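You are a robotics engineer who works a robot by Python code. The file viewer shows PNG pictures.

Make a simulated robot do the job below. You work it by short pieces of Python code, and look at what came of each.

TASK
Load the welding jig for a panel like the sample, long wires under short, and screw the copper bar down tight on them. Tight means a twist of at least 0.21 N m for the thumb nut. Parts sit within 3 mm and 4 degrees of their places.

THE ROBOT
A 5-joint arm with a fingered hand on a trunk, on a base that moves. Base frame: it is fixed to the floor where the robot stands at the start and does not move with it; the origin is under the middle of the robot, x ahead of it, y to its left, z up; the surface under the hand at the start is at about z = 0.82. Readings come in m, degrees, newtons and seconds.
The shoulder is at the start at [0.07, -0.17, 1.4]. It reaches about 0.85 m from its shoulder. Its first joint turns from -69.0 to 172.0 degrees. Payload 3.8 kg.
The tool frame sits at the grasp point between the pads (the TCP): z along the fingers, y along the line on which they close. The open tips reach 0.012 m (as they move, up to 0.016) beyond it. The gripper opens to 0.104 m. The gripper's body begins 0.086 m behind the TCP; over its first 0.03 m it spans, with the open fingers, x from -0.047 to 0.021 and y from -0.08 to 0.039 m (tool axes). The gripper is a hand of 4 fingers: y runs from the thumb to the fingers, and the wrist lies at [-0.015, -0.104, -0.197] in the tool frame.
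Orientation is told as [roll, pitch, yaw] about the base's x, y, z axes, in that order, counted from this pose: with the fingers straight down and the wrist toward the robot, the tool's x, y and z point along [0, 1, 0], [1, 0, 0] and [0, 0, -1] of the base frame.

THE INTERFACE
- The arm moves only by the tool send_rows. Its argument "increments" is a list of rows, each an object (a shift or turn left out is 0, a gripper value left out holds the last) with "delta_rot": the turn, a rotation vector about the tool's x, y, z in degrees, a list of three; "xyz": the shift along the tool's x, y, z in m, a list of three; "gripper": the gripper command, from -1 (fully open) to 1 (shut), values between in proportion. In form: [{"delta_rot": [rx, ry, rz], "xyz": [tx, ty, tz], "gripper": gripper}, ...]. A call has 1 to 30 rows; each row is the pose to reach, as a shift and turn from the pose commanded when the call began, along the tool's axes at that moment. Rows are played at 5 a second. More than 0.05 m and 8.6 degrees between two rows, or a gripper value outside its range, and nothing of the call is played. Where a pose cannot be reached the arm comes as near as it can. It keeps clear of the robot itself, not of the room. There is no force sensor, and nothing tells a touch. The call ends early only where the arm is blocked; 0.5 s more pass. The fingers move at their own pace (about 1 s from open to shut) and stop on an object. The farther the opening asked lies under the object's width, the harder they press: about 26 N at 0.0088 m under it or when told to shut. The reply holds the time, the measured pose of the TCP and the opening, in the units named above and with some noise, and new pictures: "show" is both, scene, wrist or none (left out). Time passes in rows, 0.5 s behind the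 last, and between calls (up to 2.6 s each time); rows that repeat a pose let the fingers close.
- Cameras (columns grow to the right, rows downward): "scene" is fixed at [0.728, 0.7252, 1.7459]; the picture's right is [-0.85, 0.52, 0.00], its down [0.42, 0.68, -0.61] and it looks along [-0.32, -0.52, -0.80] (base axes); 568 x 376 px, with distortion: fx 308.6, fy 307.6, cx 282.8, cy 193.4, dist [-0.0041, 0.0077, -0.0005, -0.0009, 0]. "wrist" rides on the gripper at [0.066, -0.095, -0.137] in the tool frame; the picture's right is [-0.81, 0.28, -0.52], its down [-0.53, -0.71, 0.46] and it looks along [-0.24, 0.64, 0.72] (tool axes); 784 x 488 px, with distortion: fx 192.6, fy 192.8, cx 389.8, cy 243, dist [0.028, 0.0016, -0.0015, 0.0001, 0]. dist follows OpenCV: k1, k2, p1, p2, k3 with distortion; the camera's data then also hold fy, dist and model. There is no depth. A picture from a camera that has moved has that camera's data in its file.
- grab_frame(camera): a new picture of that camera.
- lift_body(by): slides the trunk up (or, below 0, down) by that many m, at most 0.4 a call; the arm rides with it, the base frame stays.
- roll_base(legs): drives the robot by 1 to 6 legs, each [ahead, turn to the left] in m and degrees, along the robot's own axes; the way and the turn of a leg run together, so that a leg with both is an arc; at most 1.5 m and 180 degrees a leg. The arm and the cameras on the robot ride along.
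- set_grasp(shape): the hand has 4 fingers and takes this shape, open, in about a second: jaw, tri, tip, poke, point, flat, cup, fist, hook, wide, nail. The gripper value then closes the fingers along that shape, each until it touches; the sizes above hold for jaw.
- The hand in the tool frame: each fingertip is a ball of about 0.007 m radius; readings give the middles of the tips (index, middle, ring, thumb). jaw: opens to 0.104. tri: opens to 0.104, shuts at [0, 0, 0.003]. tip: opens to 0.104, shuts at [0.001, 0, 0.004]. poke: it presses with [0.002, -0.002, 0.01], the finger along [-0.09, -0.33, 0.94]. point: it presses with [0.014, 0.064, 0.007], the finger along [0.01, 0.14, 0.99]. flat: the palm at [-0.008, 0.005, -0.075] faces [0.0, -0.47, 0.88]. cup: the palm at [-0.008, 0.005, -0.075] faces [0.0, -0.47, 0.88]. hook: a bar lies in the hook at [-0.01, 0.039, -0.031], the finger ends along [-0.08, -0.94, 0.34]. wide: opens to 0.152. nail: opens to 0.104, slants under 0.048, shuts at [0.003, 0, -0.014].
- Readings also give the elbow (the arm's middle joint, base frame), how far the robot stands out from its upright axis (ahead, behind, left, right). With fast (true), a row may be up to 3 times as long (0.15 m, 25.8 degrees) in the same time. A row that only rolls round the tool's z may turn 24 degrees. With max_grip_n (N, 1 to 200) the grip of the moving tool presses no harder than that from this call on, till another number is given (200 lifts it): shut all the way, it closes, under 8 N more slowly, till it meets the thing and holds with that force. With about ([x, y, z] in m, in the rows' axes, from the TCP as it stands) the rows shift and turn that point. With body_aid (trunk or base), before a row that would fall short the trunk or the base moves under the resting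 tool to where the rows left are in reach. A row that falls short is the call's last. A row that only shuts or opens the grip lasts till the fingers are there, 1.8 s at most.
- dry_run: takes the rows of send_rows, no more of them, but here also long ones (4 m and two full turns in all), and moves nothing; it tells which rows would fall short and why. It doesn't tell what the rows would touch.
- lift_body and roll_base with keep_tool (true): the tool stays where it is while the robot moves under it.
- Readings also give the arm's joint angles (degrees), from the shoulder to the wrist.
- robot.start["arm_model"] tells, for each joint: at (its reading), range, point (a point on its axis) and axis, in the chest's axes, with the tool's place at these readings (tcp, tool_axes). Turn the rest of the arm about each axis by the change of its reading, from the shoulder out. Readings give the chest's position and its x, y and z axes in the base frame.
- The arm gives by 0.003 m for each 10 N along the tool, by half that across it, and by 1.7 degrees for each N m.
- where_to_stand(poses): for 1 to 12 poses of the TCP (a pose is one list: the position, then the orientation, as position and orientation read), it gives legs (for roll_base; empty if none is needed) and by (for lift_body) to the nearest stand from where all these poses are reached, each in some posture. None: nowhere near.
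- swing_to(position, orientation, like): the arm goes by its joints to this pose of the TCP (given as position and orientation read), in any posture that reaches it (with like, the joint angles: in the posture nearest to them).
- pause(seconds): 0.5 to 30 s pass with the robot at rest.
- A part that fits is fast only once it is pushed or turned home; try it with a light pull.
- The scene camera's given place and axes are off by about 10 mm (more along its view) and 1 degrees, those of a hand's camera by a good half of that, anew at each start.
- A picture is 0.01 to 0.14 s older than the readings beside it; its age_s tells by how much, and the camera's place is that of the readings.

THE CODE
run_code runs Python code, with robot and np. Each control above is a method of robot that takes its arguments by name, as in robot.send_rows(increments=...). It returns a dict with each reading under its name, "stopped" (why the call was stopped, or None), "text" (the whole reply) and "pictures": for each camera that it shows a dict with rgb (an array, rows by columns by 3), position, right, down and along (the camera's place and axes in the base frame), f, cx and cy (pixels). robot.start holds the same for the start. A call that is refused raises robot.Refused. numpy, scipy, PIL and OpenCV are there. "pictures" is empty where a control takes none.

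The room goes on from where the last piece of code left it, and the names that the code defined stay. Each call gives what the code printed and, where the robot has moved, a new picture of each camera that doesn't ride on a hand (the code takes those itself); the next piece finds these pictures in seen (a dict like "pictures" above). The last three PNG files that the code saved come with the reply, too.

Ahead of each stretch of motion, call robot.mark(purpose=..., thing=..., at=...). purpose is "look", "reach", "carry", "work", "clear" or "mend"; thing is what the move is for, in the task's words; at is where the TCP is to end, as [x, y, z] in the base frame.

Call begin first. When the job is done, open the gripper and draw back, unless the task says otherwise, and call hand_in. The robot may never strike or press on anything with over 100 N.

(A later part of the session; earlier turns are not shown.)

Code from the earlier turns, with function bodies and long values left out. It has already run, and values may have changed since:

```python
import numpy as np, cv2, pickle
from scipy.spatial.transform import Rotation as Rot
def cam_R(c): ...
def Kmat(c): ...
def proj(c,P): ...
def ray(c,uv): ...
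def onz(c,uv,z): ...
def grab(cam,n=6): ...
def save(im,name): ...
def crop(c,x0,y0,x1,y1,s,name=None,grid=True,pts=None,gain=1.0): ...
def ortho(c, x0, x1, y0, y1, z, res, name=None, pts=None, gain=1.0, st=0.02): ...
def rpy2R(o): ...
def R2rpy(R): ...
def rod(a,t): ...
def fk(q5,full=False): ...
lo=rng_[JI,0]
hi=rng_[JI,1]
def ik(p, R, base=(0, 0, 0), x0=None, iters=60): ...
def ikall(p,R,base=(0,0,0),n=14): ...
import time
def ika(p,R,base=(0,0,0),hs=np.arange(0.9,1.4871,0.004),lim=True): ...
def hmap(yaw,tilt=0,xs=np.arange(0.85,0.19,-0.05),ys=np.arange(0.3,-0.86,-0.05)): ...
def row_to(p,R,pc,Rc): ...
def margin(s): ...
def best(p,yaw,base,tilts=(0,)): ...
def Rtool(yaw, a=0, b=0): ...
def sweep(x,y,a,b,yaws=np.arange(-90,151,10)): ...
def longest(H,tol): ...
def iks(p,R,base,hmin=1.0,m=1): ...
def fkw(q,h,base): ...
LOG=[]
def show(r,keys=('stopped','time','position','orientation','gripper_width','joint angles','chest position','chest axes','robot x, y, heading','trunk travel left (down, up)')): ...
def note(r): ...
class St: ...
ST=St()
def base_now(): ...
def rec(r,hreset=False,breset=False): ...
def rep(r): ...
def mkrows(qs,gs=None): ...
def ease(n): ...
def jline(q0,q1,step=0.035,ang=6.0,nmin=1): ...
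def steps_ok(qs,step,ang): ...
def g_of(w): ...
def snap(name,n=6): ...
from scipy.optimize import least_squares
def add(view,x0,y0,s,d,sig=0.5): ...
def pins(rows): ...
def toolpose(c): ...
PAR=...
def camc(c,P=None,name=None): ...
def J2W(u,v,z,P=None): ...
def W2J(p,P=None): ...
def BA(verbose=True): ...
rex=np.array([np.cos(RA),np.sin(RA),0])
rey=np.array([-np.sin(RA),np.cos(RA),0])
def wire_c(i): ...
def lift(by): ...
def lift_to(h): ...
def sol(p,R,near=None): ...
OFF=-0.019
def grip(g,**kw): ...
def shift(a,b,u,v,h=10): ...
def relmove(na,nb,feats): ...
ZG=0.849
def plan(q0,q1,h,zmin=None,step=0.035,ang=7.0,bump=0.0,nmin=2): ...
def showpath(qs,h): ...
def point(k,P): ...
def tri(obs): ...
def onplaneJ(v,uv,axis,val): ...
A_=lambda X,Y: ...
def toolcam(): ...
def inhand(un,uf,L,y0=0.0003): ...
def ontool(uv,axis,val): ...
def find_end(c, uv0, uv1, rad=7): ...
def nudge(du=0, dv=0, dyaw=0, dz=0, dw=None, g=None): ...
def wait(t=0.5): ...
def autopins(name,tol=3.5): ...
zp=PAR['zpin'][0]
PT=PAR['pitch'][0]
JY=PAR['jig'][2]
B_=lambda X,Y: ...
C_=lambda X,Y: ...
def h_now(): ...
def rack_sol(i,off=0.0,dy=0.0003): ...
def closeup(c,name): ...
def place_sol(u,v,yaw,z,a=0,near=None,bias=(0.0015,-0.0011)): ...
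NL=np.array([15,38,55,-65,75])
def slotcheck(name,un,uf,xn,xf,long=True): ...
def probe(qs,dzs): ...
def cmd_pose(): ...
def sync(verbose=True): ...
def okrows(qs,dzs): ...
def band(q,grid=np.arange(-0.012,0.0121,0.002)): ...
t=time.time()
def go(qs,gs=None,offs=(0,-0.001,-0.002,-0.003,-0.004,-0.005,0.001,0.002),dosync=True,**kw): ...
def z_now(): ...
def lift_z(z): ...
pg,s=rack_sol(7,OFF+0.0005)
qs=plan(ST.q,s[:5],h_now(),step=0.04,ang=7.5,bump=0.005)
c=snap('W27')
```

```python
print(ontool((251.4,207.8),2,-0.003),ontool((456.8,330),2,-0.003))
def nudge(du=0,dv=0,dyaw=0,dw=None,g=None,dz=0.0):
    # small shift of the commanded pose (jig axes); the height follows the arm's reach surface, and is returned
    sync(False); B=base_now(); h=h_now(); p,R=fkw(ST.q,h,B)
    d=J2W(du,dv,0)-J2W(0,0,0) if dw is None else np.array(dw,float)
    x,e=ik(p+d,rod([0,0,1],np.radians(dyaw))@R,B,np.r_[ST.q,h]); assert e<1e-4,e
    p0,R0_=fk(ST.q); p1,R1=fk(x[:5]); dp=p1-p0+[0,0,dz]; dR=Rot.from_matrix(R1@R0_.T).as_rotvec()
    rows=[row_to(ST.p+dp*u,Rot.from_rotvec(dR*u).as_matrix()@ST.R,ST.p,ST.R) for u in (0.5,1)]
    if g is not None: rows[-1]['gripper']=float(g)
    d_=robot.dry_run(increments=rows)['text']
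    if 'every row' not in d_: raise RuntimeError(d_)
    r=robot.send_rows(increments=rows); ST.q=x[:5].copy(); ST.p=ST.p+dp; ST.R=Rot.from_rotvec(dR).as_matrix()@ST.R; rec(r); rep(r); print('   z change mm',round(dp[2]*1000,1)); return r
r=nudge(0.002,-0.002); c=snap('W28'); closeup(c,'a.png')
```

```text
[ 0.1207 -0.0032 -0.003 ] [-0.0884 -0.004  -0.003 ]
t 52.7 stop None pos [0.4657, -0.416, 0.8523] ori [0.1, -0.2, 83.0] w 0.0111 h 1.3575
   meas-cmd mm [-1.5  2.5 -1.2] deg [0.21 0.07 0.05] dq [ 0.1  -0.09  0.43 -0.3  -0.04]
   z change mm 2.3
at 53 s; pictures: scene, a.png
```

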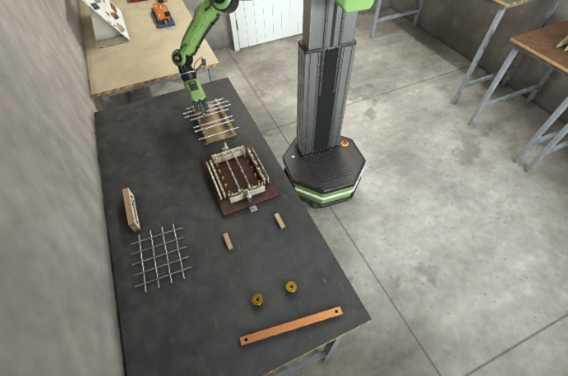

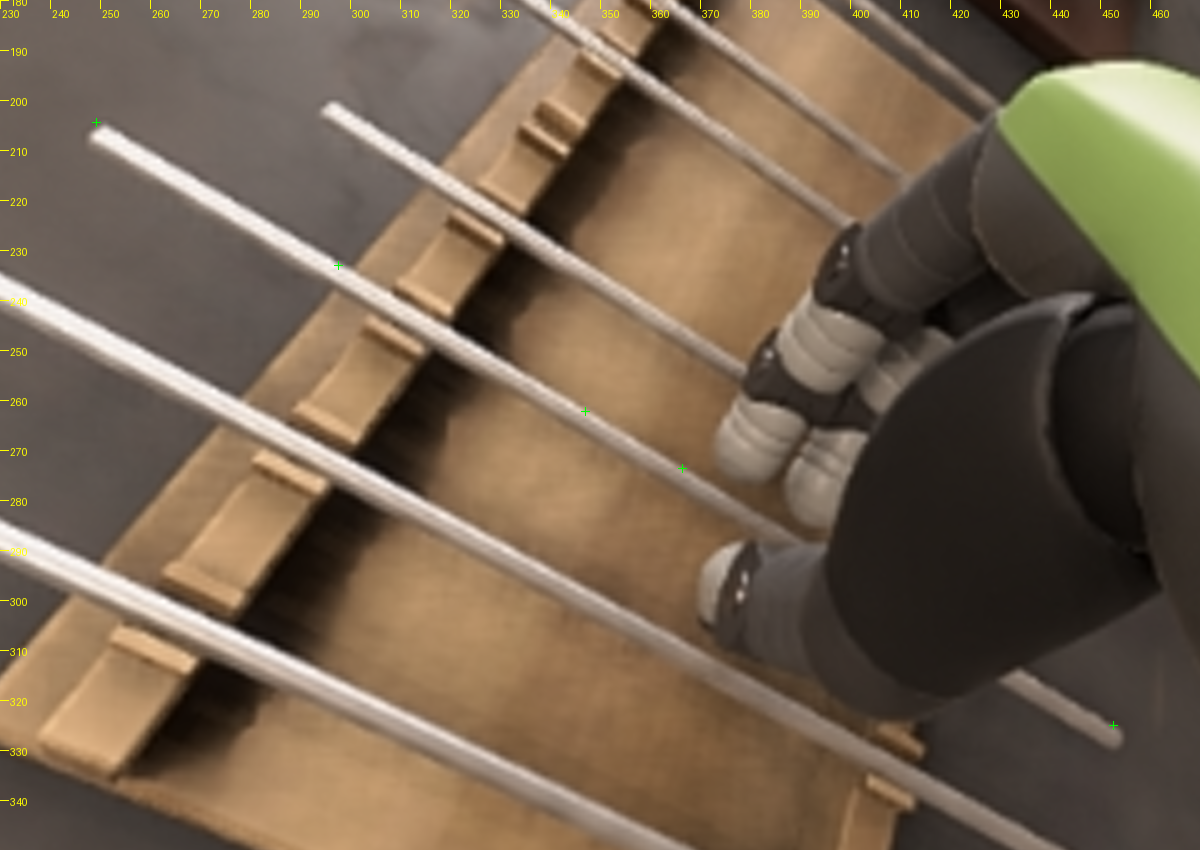

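```python
r=lift(-0.0023)
r=grip(1,max_grip_n=4.5); c=snap('W29'); closeup(c,'a.png')
pp,s=place_sol(-1.5*PT+0.0008,-0.018,JY+0.1,0.858,near=NL,bias=(0,0)); print(pp,s)
if r['gripper_width']>0.0015:
    robot.mark(purpose='carry',thing='long wire',at=pp.tolist())
    H=s[5]+0.05; r=lift_to(H); c=snap('W30'); closeup(c,'b.png')
    qs=plan(ST.q,s[:5],H,step=0.04,ang=7.0,bump=0.008); r=go(qs); c=snap('W31'); closeup(c,'c.png'); print(r['fingertips'],W2J(r['position']))
```

```text
t 53.5 stop None pos [0.4662, -0.4168, 0.8497] ori [0.1, -0.3, 83.0] w 0.0119 h 1.3551
   meas-cmd mm [-1.   1.7 -0.9] deg [0.31 0.06 0.05] dq [ 0.1   0.01  0.23  0.   -0.04]
t 54.5 stop None pos [0.4666, -0.4163, 0.8484] ori [0.1, -0.2, 83.0] w 0.001 h 1.3551
   meas-cmd mm [-0.6  2.2 -2.3] deg [0.21 0.07 0.05] dq [-0.    0.01  0.43 -0.3   0.06]
   tips [[0.0078, 0.0055, 0.004], [-0.0094, 0.0074, 0.0034], [-0.0254, -0.0072, -0.0562], [-0.0006, -0.0089, 0.003]]
[ 0.4397 -0.0279  0.858 ] [  7.5282  36.7825  74.1531 -76.5216  80.5975   1.3703]
at 54 s; pictures: scene, a.png
```

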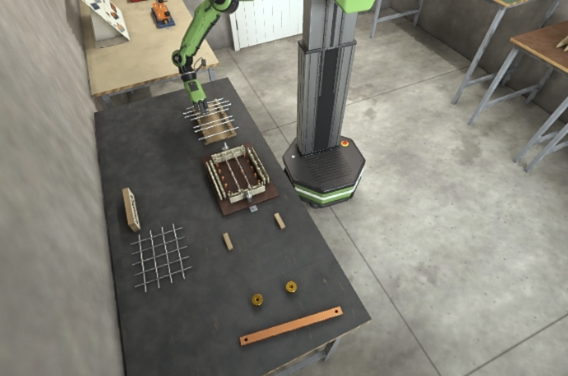

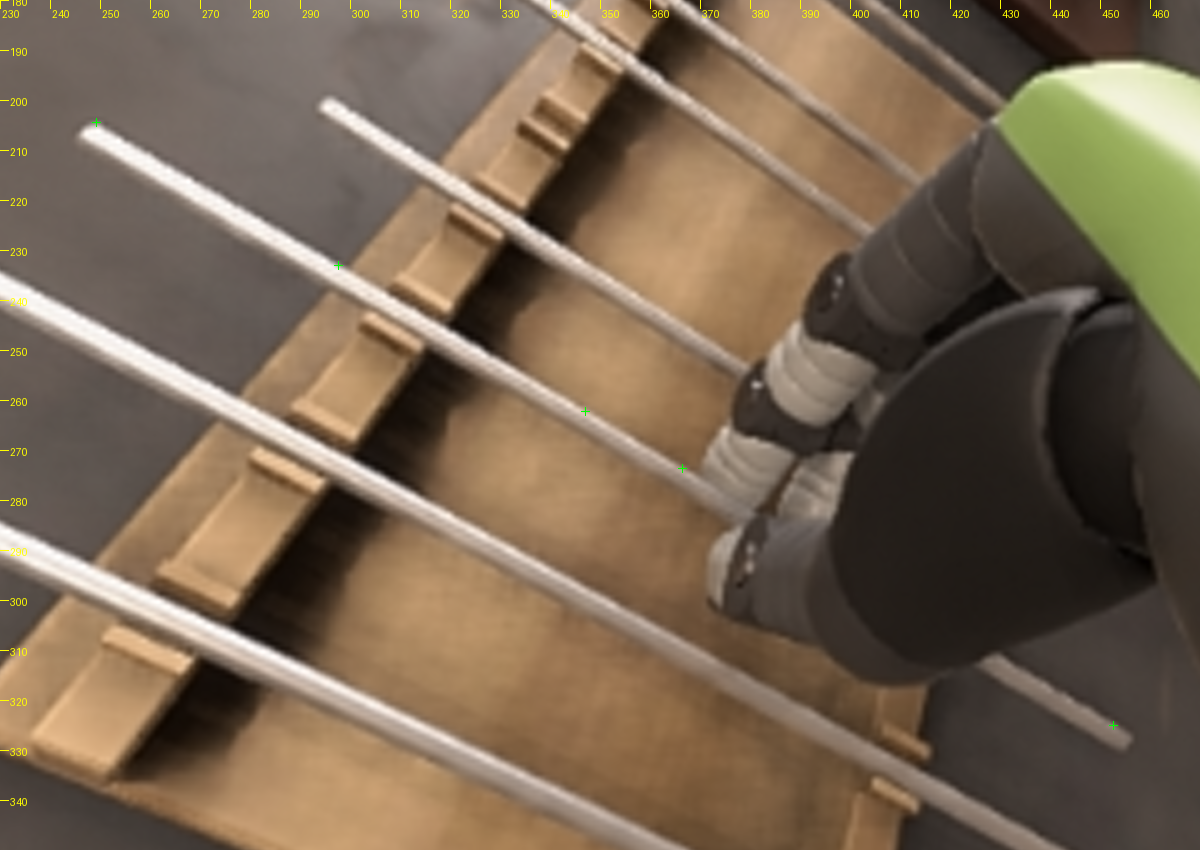

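```python
def sep(r):
    T=np.array(r['fingertips']); return (T[0,1]+T[1,1])/2-T[3,1]
print(ontool((247.3,206.1),2,-0.003),ontool((455.6,328.3),2,-0.003))
pp,s=place_sol(-1.5*PT+0.0015,-0.0187,JY+0.1,0.858,near=NL,bias=(0,0)); print(pp,s)
robot.mark(purpose='carry',thing='long wire',at=pp.tolist())
H=s[5]+0.05; r=lift_to(H); c=snap('W30'); closeup(c,'b.png'); print(sep(r))
if sep(r)>0.013:
    qs=plan(ST.q,s[:5],H,step=0.04,ang=7.0,bump=0.008); r=go(qs); c=snap('W31'); closeup(c,'c.png'); print(r['fingertips'],W2J(r['position']))
```

```text
[ 0.1232 -0.0037 -0.003 ] [-0.0867 -0.003  -0.003 ]
[ 0.4403 -0.0287  0.858 ] [  7.4853  36.7821  73.8738 -76.2078  80.6232   1.3716]
t 55.8 stop None pos [0.4662, -0.4177, 0.9167] ori [0.2, -0.2, 83.0] w 0.0005 h 1.4225
   meas-cmd mm [-1.   0.8 -1.8] deg [0.22 0.17 0.05] dq [-0.    0.01  0.43 -0.3  -0.04]
0.015050000000000001
Traceback (most recent call last):
  File "code54", line 9, in <module>
    qs=plan(ST.q,s[:5],H,step=0.04,ang=7.0,bump=0.008); r=go(qs); c=snap('W31'); closeup(c,'c.png'); print(r['fingertips'],W2J(r['position']))
                                                          ~~^^^^
  File "code51", line 18, in go
    r=robot.send_rows(increments=rows_for(dz),**kw)
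Refused: row 4 steps farther than a row can; nothing moved
at 56 s; pictures: scene, b.png
```

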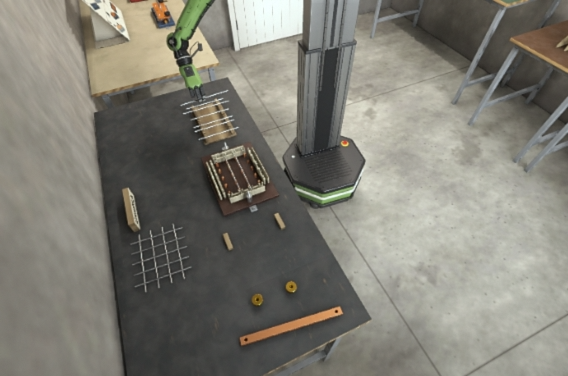

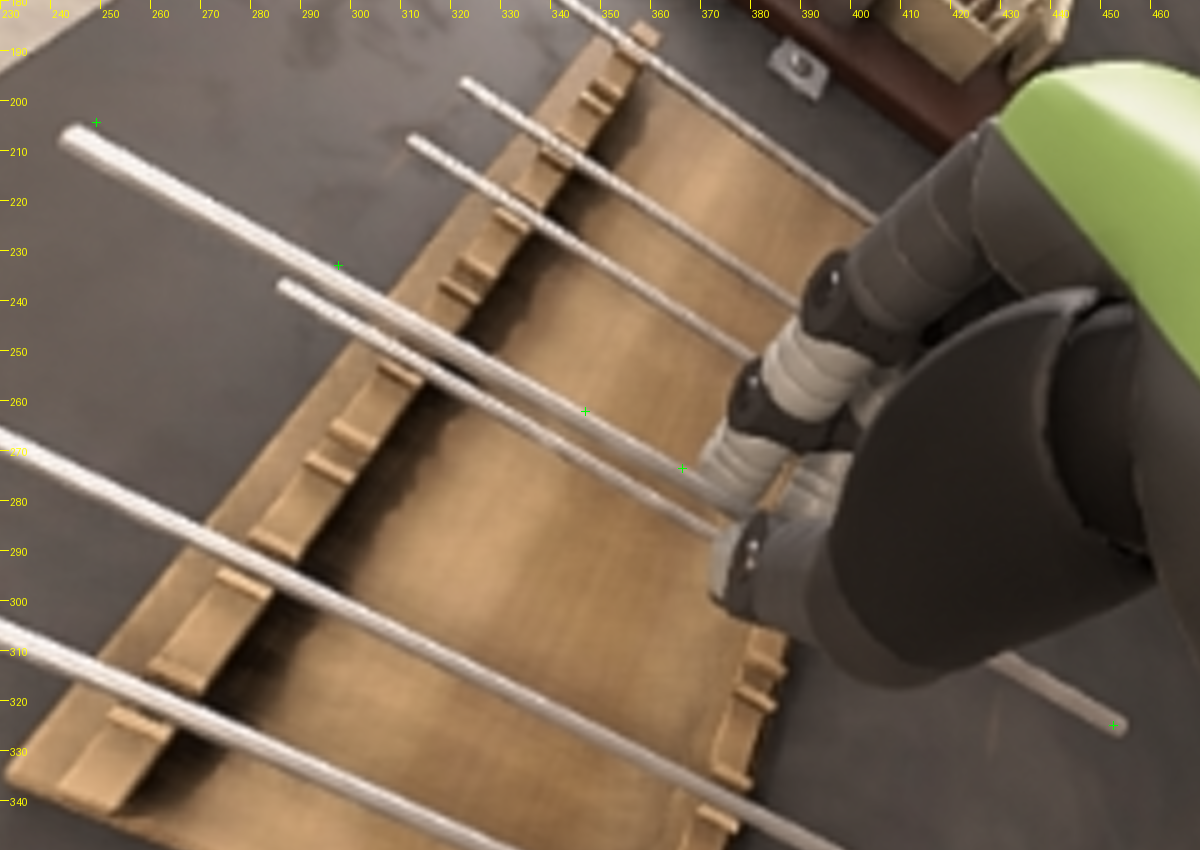

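```python
def plan(q0,q1,h,step=0.04,ang=7.0,bump=0.0,nmin=2):
    B=base_now(); z0=fkw(q0,h,B)[0][2]; z1=fkw(q1,h,B)[0][2]
    us=np.linspace(0,1,25); Q=[np.array(q0)]
    for u in us[1:-1]:
        ql=q0+(q1-q0)*u; zt=z0+(z1-z0)*u+bump*np.sin(np.pi*u)
        def f(q):
            p,R=fkw(q,h,B); return np.r_[(p[2]-zt)/0.002,R[2,0]/0.03,R[2,1]/0.15,(q-ql)/4.0]
        Q.append(least_squares(f,ql,bounds=(lo+0.5,hi-0.5)).x)
    Q=np.array(Q+[np.array(q1)]); F=[fk(q) for q in Q]
    d=[max(np.linalg.norm(a[0]-b[0])/step,Rot.from_matrix(a[1].T@b[1]).magnitude()/np.radians(ang),np.abs(qa-qb).max()/9) for a,b,qa,qb in zip(F[:-1],F[1:],Q[:-1],Q[1:])]
    S=np.r_[0,np.cumsum(d)]; n=min(30,max(nmin,int(np.ceil(S[-1]*1.25))))
    qs=[np.array([np.interp(e*S[-1],S,Q[:,j]) for j in range(5)]) for e in ease(n)]
    assert steps_ok([q0]+qs,0.048,8.4)
    return qs
qs=plan(ST.q,s[:5],H,bump=0.008); print(len(qs),min(fkw(q,H,base_now())[0][2] for q in qs))
r=go(qs); c=snap('W31'); closeup(c,'c.png'); print(r['fingertips'],W2J(r['position']))
```

```text
22 0.9080000004134421
   dz 0
t 60.7 stop None pos [0.4392, -0.029, 0.9073] ori [0.3, 0.1, -6.9] w 0.0004 h 1.4226
   meas-cmd mm [-1.1 -0.3 -1.5] deg [0.31 0.06 0.17] dq [-0.29 -0.18  0.13  0.31  0.18]
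[[0.0091, 0.0053, 0.0042], [-0.0084, 0.007, 0.0041], [-0.0248, -0.0046, -0.0629], [0.0005, -0.0085, 0.0027]] [-0.0568 -0.0191  0.9073]
at 61 s; pictures: scene, c.png
```

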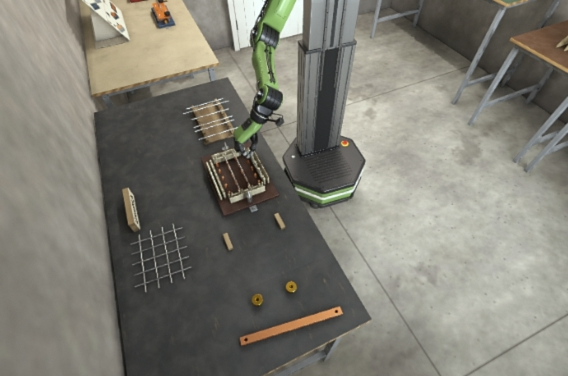

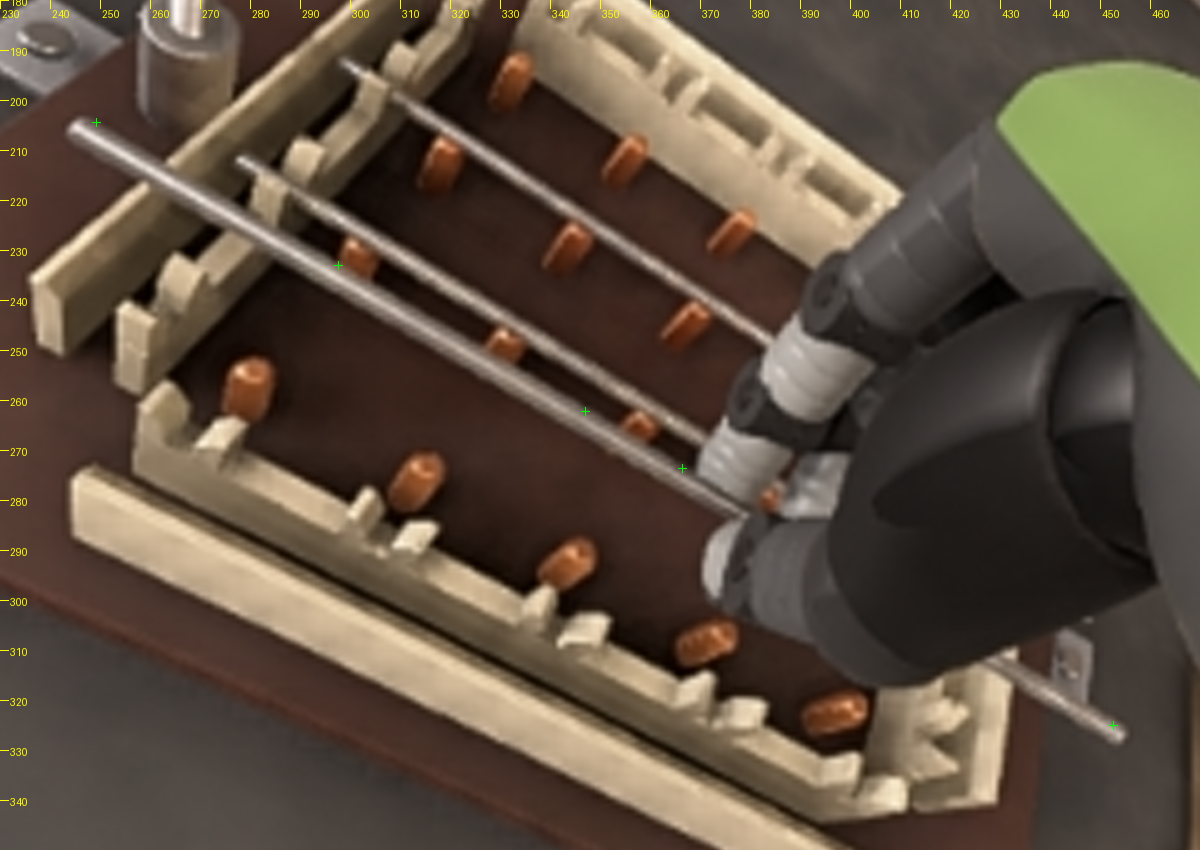

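```python
for xn in (0.1233,0.1245): slotcheck('W31',(244.2,204.8),(454.4,327.3),xn,xn-0.21)
print(-1.5*PT)
```

```text
in hand [ 0.1233 -0.0064 -0.0072] [-0.0867 -0.0018 -0.0014]
jig near [-0.0639  0.1043  0.0622] far [-0.0583 -0.1057  0.0554] tcp [-0.0569 -0.0189  0.9073]
in hand [ 0.1245 -0.0049 -0.0045] [-0.0855 -0.0025 -0.0026]
jig near [-0.0624  0.1055  0.0595] far [-0.059  -0.1045  0.0566] tcp [-0.0569 -0.0189  0.9073]
-0.05725138390871619
at 61 s; pictures: none, as the robot has not moved
```

```python
r=nudge(0.003,0,-1.1)
r=lift_z(0.8585); c=snap('W32'); cc=camc(c); p,R=cc['tool']; print(W2J(p))
crop(cc,220,150,480,380,5.5,'a.png',pts=proj(cc,[J2W(-1.5*PT,v,p[2]+0.003) for v in (0.105,-0.105)]))
```

```text
t 61.5 stop None pos [0.443, -0.0301, 0.9092] ori [0.2, 0.2, -8.0] w 0.0005 h 1.4226
   meas-cmd mm [-0.3 -1.  -1.2] deg [0.23 0.17 0.17] dq [-0.17 -0.2  -0.05  0.4   0.26]
   z change mm 1.6
t 62.7 stop None pos [0.4416, -0.0294, 0.8591] ori [0.2, 0.1, -8.0] w 0.0 h 1.3716
   meas-cmd mm [-1.6 -0.3  0.6] deg [0.21 0.07 0.17] dq [-0.17 -0.1   0.15  0.2   0.26]
[-0.0544 -0.0183  0.8587]
at 63 s; pictures: scene, a.png
```

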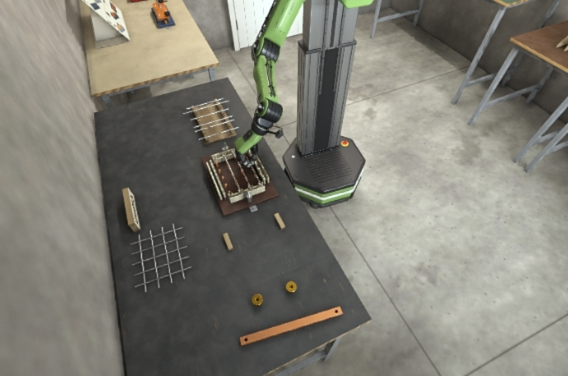

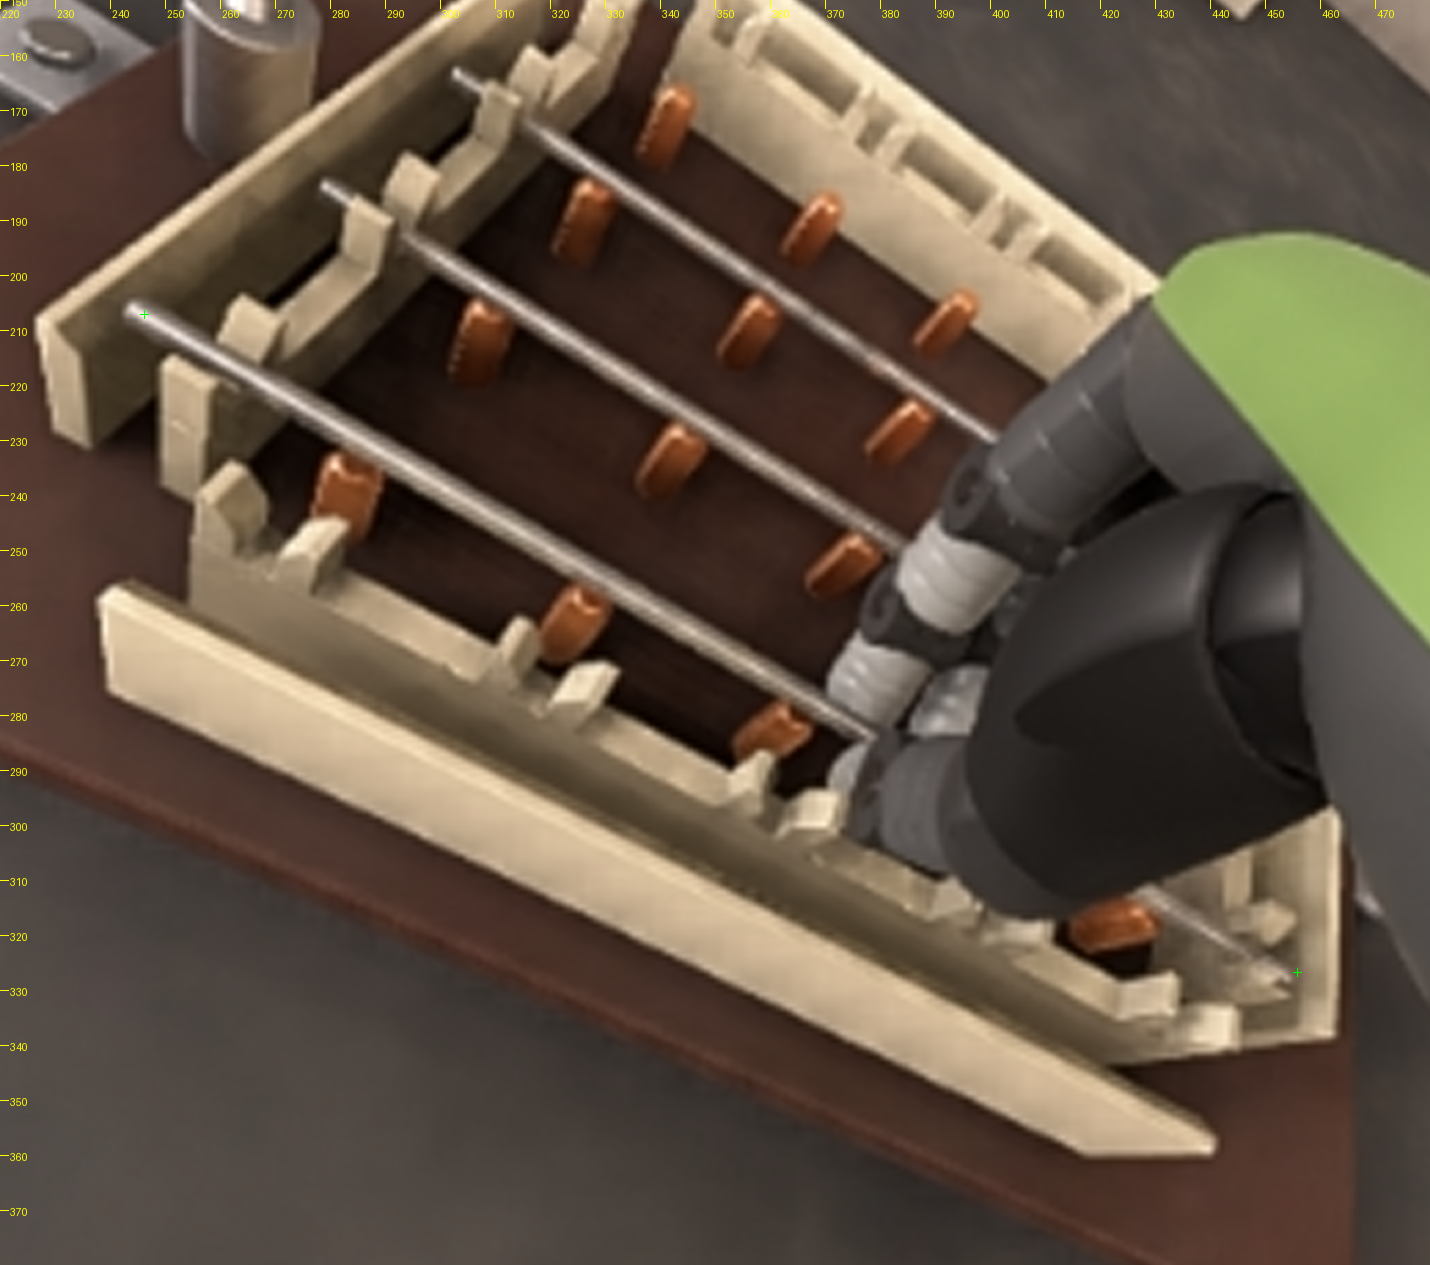

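```python
robot.mark(purpose='clear',thing='long wire',at=J2W(-1.5*PT,OFF,0.91).tolist())
def release(w=0.009):
    r=robot.send_rows(increments=[{'gripper':g_of(x)} for x in (0.005,0.007,w)]); rec(r); rep(r); return r
r=release(0.0095); c=snap('W33'); crop(c,220,150,480,380,4,'a.png')
r=lift_z(0.908); c=snap('W34'); crop(c,200,150,480,400,5,'b.png')
```

```text
t 64.2 stop None pos [0.4433, -0.0291, 0.859] ori [0.2, 0.1, -8.1] w 0.0101 h 1.3736
   meas-cmd mm [ 0.1 -0.   0.1] deg [0.21 0.07 0.07] dq [-0.07 -0.   -0.15  0.3   0.16]
t 65.4 stop None pos [0.4439, -0.0296, 0.9081] ori [0.2, 0.0, -8.2] w 0.0098 h 1.4183
   meas-cmd mm [ 0.7 -0.5  0. ] deg [ 0.2  -0.03 -0.03] dq [-0.27 -0.    0.55 -0.2   0.26]
at 65 s; pictures: scene, a.png, b.png
```

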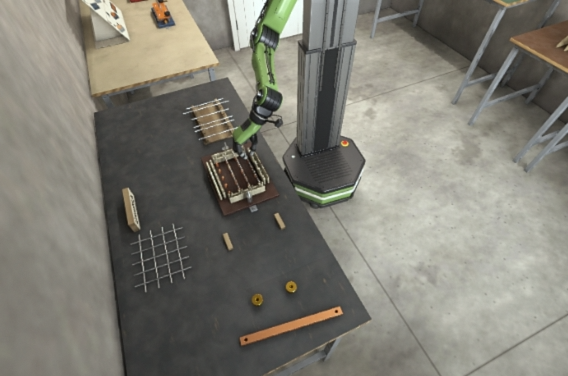

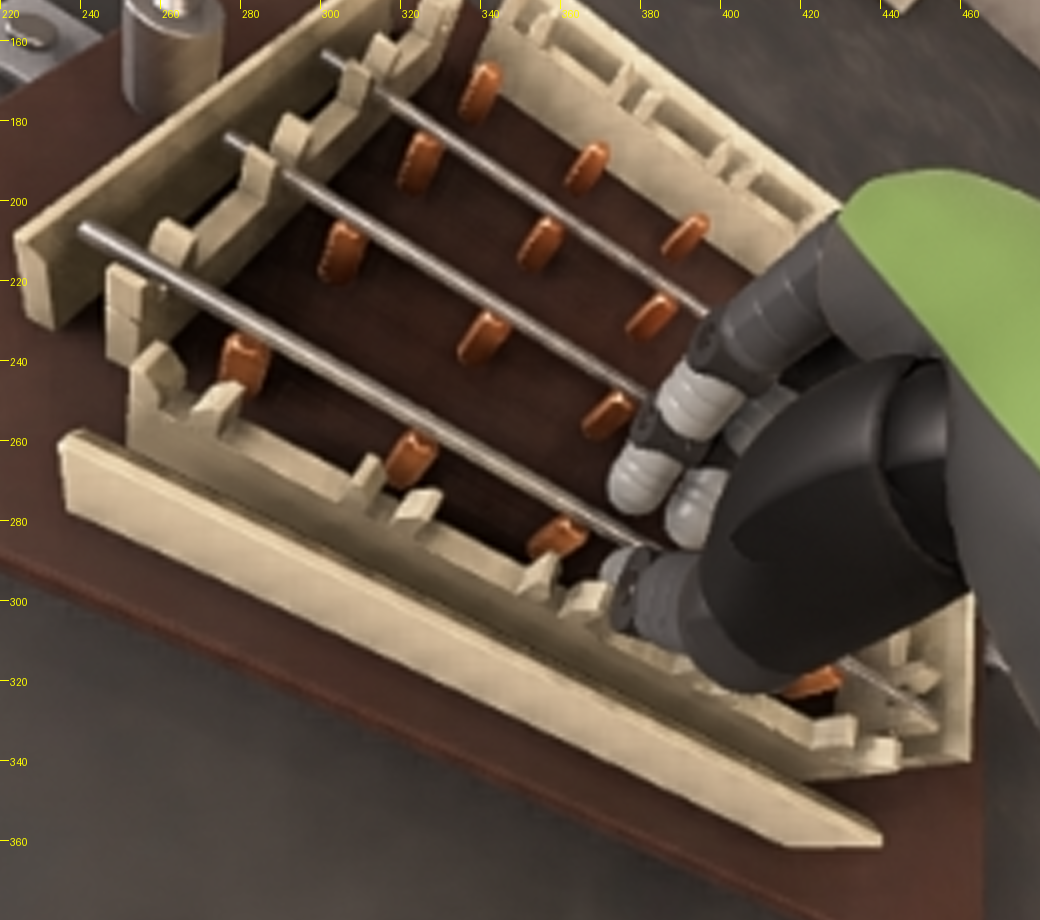

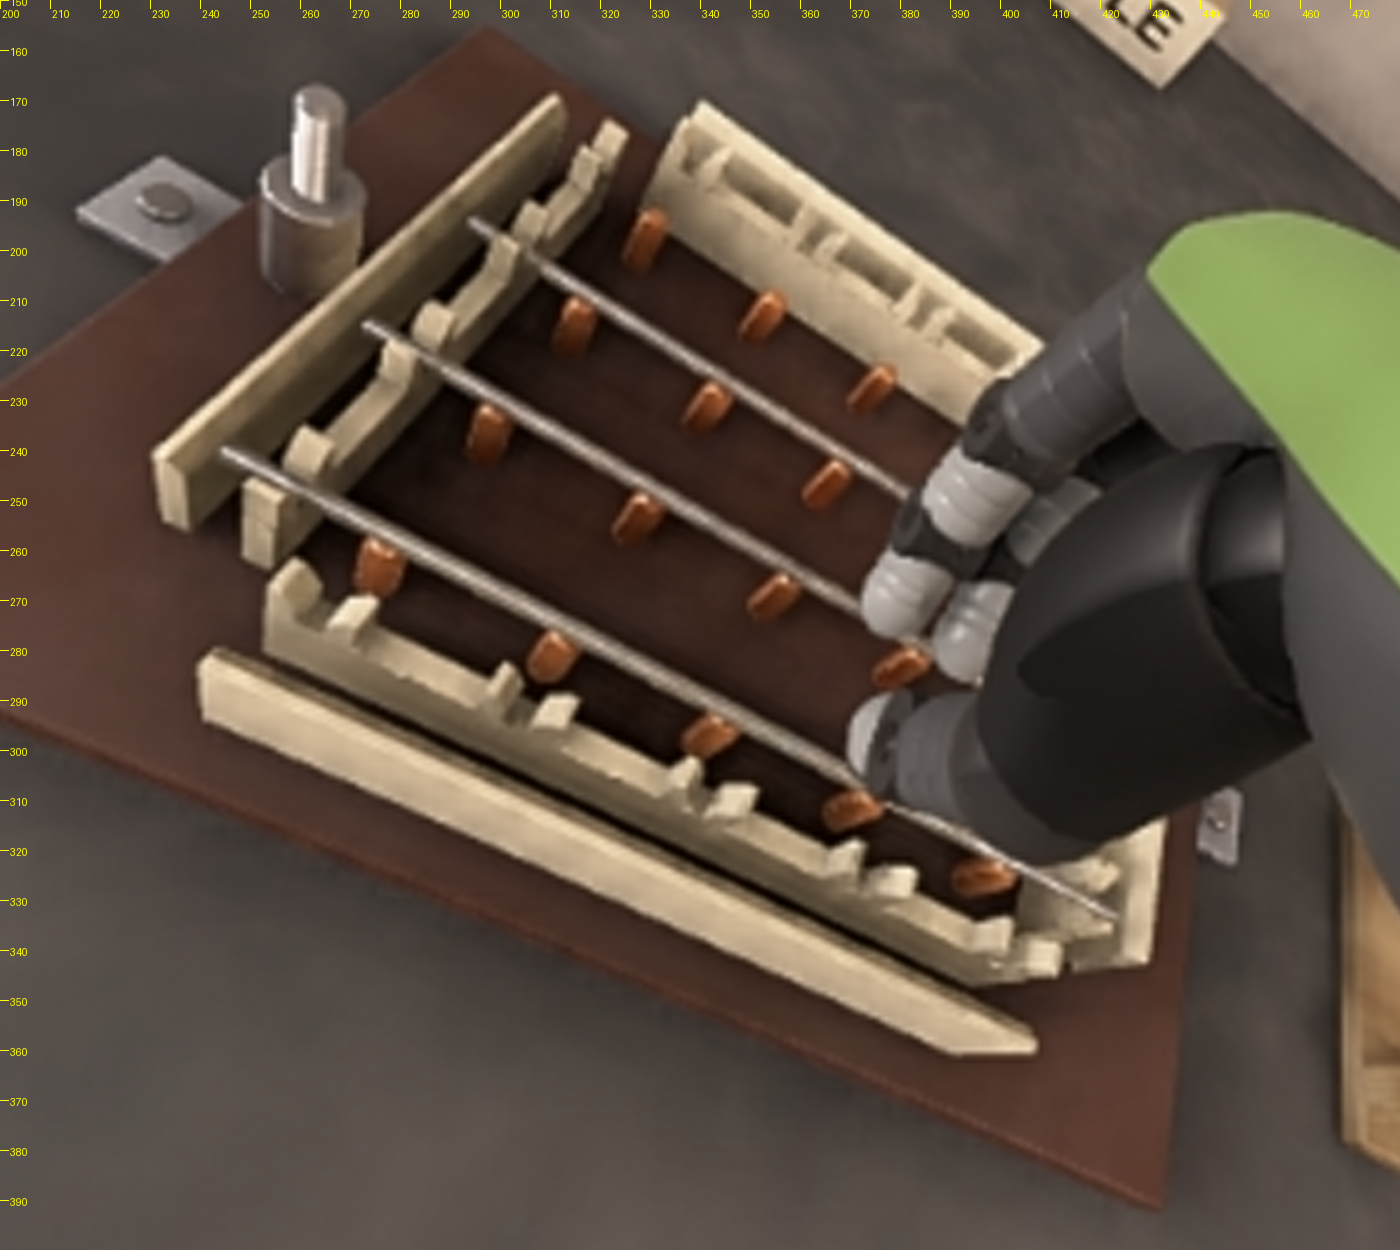

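```python
D_=lambda X,Y:(200+X/5,150+Y/5)
for u,ptsl in [(0.5,[(470,220),(700,362),(895,487)]),(-0.5,[(363,323),(600,460),(850,607)]),(-1.5,[(222,451),(500,594),(800,753),(1116,917)])]:
    print(u,[onplaneJ('W34',D_(*p),0,u*PT)[1:]-[0,zp] for p in ptsl])
def rack_sol(i,off=0.0,bias=(0,0)):
    p=wire_c(i)-off*rex-0.0003*rey-np.array([bias[0],bias[1],0]); p[2]=ZG; return p,sol(p,Rtool(82.85),np.array([-55,65,50,45,60]))
pg,s=rack_sol(8,OFF,(-0.0012,0.0018))
robot.mark(purpose='reach',thing='long wire',at=pg.tolist())
qs=plan(ST.q,s[:5],h_now(),bump=0.008,step=0.045,ang=7.8); r=go(qs); print(pg,np.array(r['position'])-wire_c(8)+OFF*rex)
c=snap('W35'); cc=camc(c); crop(cc,150,170,480,420,4,'a.png',pts=proj(cc,[np.r_[PAR['w%d%s'%(i,e)],PAR['zw']] for i in (6,8,9) for e in 'nf']))
```

```text
0.5 [array([0.1053, 0.0075]), array([0.0452, 0.0081]), array([-0.014,  0.007])]
-0.5 [array([0.1051, 0.0077]), array([0.0516, 0.0074]), array([-0.0151,  0.0063])]
-1.5 [array([0.1054, 0.0092]), array([0.0527, 0.0091]), array([-0.0165,  0.0078]), array([-0.1036,  0.0091])]
   dz -0.0017000000000000001
t 70.3 stop None pos [0.4657, -0.4459, 0.9192] ori [-0.1, -0.1, 82.9] w 0.0096 h 1.4202
   meas-cmd mm [ 1.1  0.3 -2.8] deg [ 0.09 -0.11  0.05] dq [-0.02 -0.11  0.17 -0.23 -0.23]
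[ 0.4646 -0.4462  0.849 ] [ 0.0023 -0.0018  0.0668]
at 70 s; pictures: scene, a.png
```

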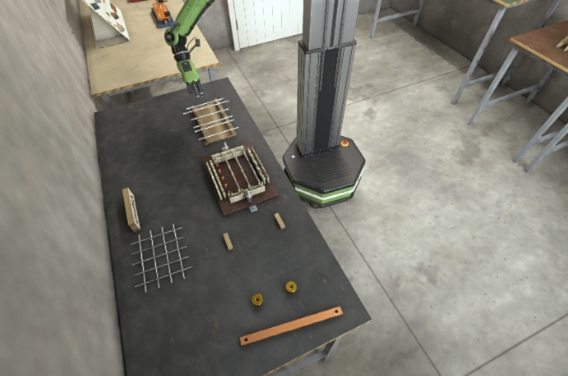

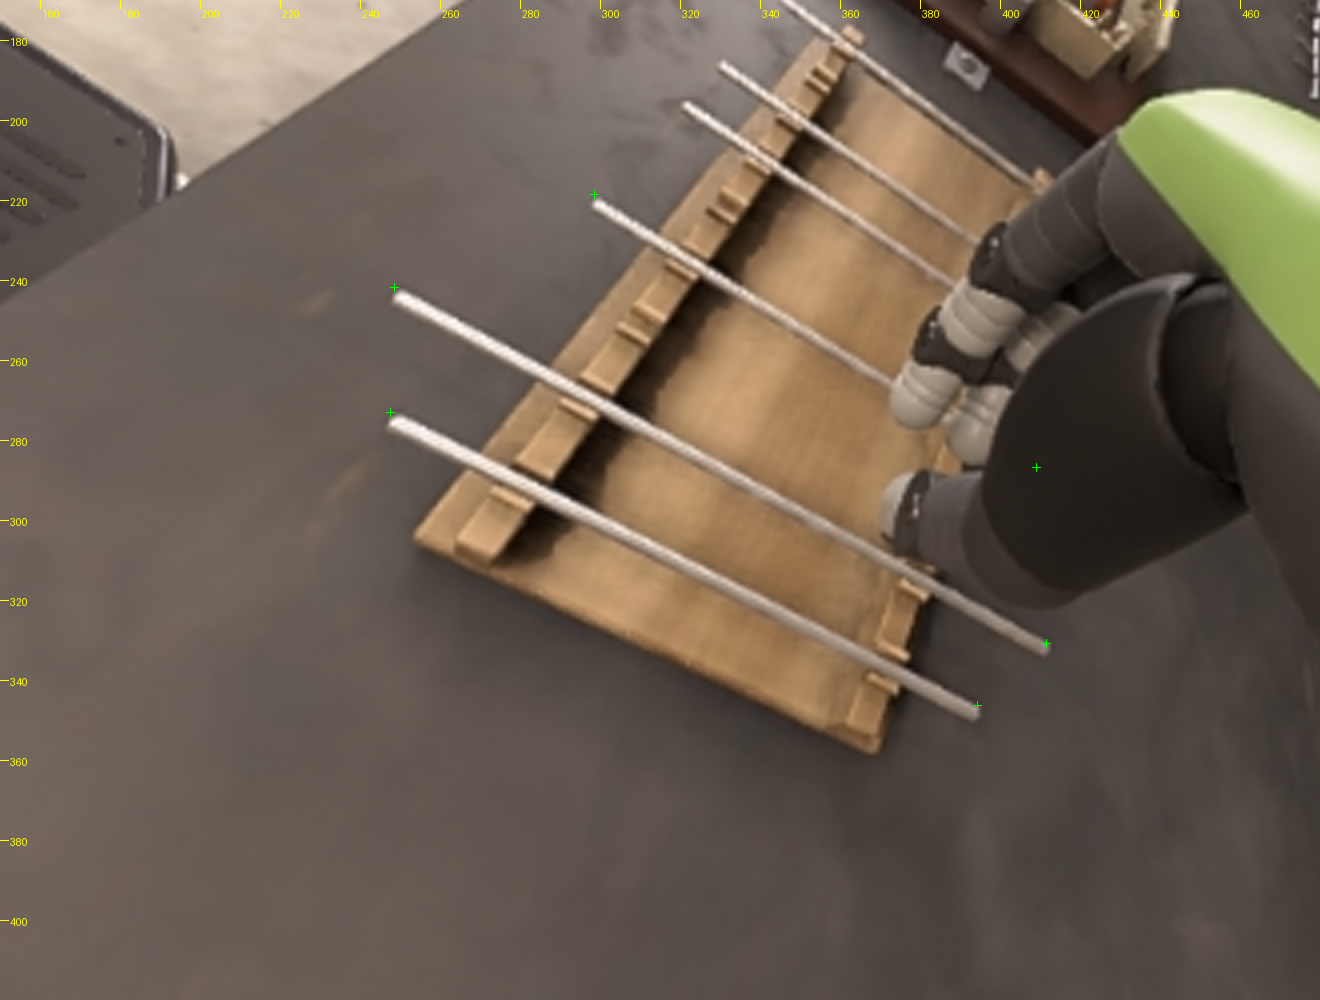

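```python
p,R=cc['tool']
for uv in [(249.2,243.6),(411.3,332)]: print(R.T@(onz(cc,uv,PAR['zw'][0])[0]-p))
r=lift_z(ZG); c=snap('W36'); closeup(c,'a.png')
for a in (-10,-15): print(a,place_sol(1.5*PT,-0.02,JY,0.868,a=a,near=NL,bias=(0,0)))
```

```text
[0.1252 0.0005 0.0668]
[-0.0832 -0.0001  0.0672]
t 71.7 stop None pos [0.4647, -0.4455, 0.8506] ori [-0.2, 0.0, 82.9] w 0.0096 h 1.3513
   meas-cmd mm [ 0.1  0.7 -1. ] deg [-0.02 -0.2   0.05] dq [-0.02 -0.11  0.47 -0.63 -0.23]
-10 (array([ 0.5522, -0.0441,  0.868 ]), array([ 12.8568,  46.8373,  67.2629, -71.6964,  76.5171,   1.2995]))
-15 (array([ 0.5522, -0.0441,  0.868 ]), array([ 10.1967,  51.6184,  78.6229, -80.2259,  78.2794,   1.2374]))
at 72 s; pictures: scene, a.png
```

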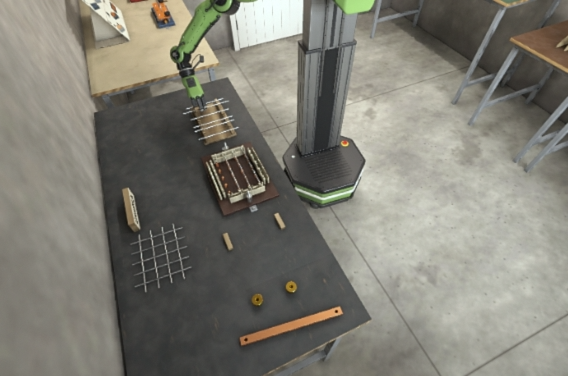

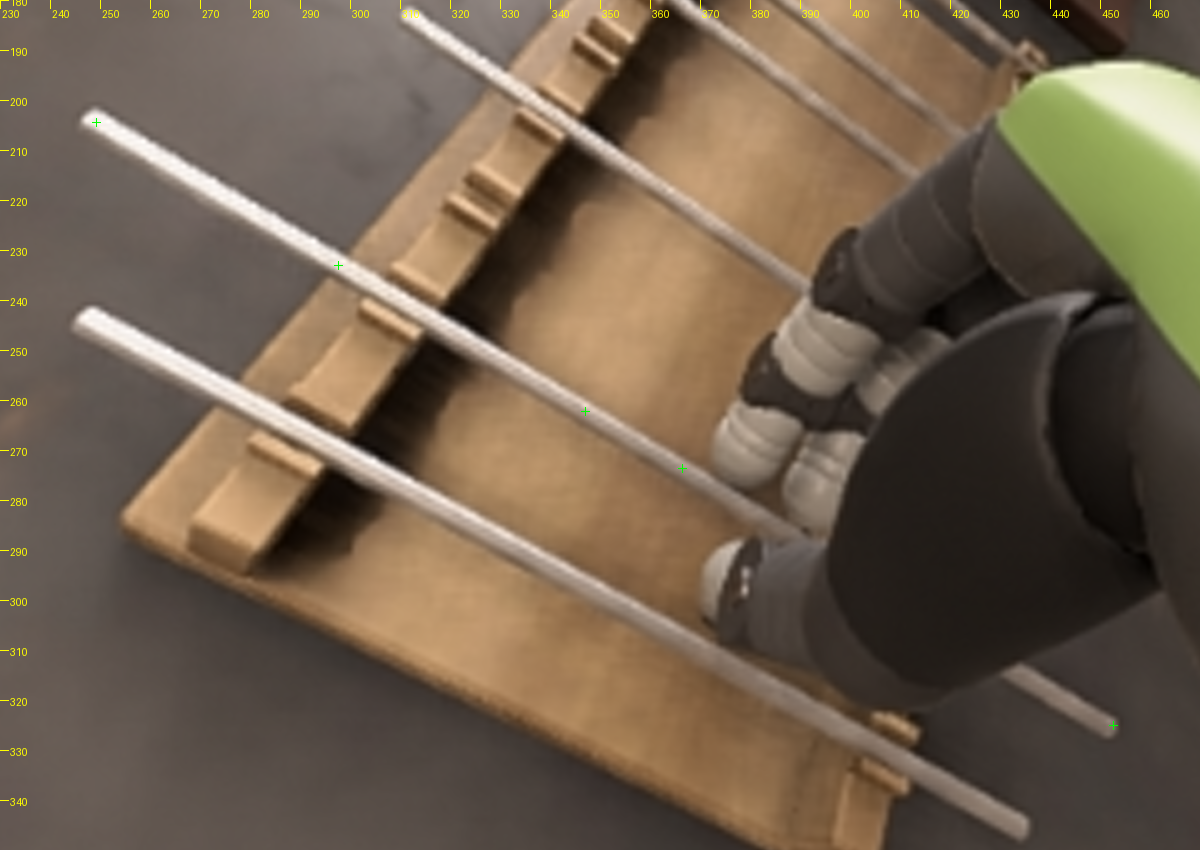

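```python
r=grip(1,max_grip_n=4.5); c=snap('W37'); closeup(c,'a.png'); print(sep(r))
pp,s=place_sol(1.5*PT+0.0008,-0.0205,JY,0.87,a=-4,near=NL,bias=(0,0)); print(pp,s)
if sep(r)>0.0138:
    robot.mark(purpose='carry',thing='long wire',at=pp.tolist())
    H=s[5]+0.04; r=lift_to(H); print(sep(r))
    qs=plan(ST.q,s[:5],H,bump=0.008); print(len(qs),min(fkw(q,H,base_now())[0][2] for q in qs))
    r=go(qs); c=snap('W38'); closeup(c,'c.png'); print(r['fingertips'],W2J(r['position']))
```

```text
t 72.6 stop None pos [0.4648, -0.4454, 0.8501] ori [-0.2, 0.0, 82.9] w 0.0015 h 1.3513
   meas-cmd mm [ 0.2  0.8 -1.7] deg [-0.02 -0.2   0.05] dq [-0.02 -0.11  0.47 -0.63 -0.23]
   tips [[0.0082, 0.0082, 0.0041], [-0.0085, 0.0079, 0.0039], [-0.0245, -0.0071, -0.0575], [-0.0006, -0.0072, 0.0033]]
0.015250000000000001
[ 0.553  -0.0447  0.87  ] [ 19.9632  41.6732  47.5838 -58.7312  72.298    1.3726]
t 73.9 stop None pos [0.4647, -0.4466, 0.9128] ori [-0.1, 0.0, 82.9] w 0.0 h 1.4129
   meas-cmd mm [ 0.1 -0.4 -1.6] deg [-0.01 -0.1   0.05] dq [-0.02 -0.01  0.37 -0.43 -0.13]
0.01565
21 0.9100001492371635
   dz 0
t 78.5 stop None pos [0.5528, -0.0448, 0.9113] ori [0.1, -4.3, -7.1] w 0.0 h 1.4123
   meas-cmd mm [-0.2 -0.1  1.4] deg [ 0.06 -0.31  0.08] dq [-0.36  0.13  0.82 -0.27  0.2 ]
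[[0.0083, 0.005, 0.0032], [-0.0089, 0.0054, 0.0024], [-0.0243, -0.0058, -0.0627], [0.0004, -0.004, 0.0023]] [ 0.0579 -0.0206  0.9113]
at 79 s; pictures: scene, a.png, c.png
```

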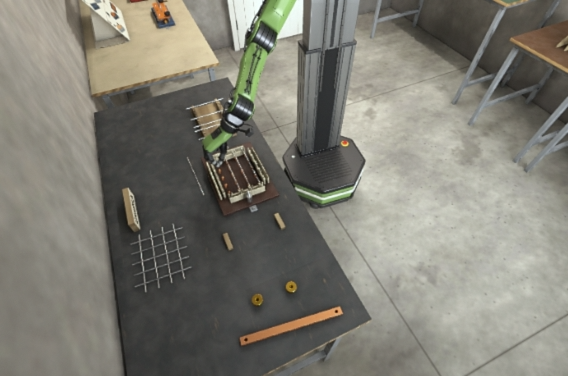

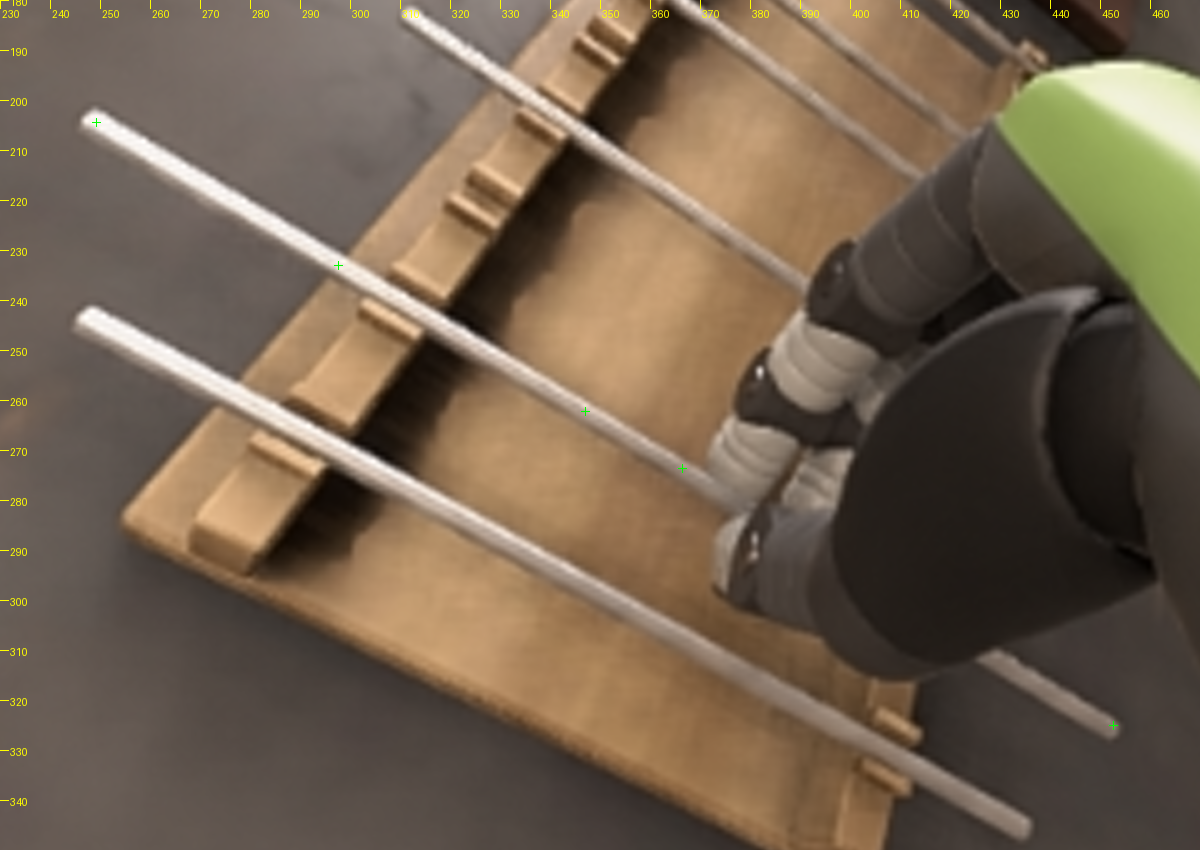

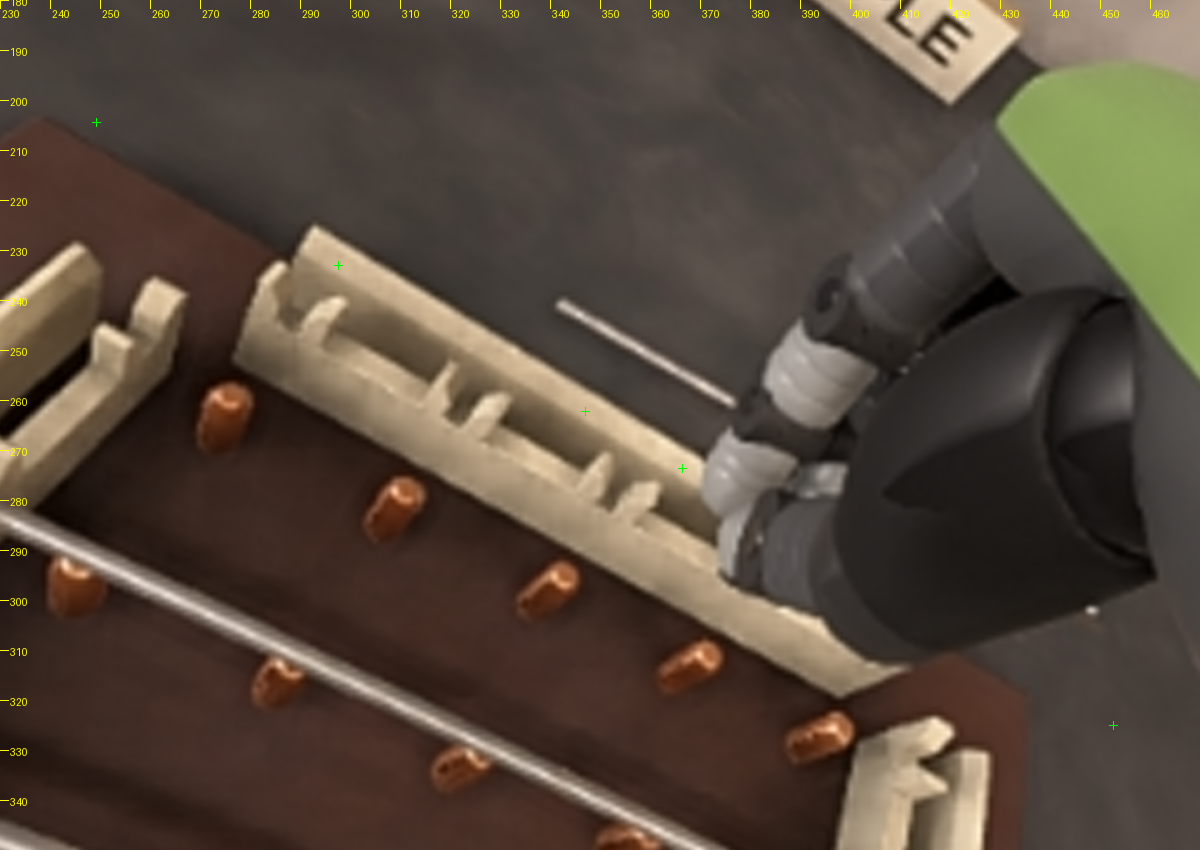

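```python
r=wait(1.0); S2=grab('scene',12); c=snap('W39'); cs=camc(S2)
crop(S2,170,120,290,220,11,'a.png',gain=1.3); crop(c,0,100,520,488,2.8,'b.png',gain=1.2)
ortho(cs,0.35,0.8,-0.3,0.2,PAR['zt'][0]+0.002,0.0005,'c.png',gain=1.3)
```

```text
t 79.5 stop None pos [0.5532, -0.0447, 0.9108] ori [0.1, -4.3, -7.0] w 0.0 h 1.4123
   meas-cmd mm [ 0.2 -0.   0.9] deg [ 0.06 -0.31  0.18] dq [-0.26  0.13  0.62 -0.07  0.  ]
at 80 s; pictures: scene, a.png, b.png, c.png
```

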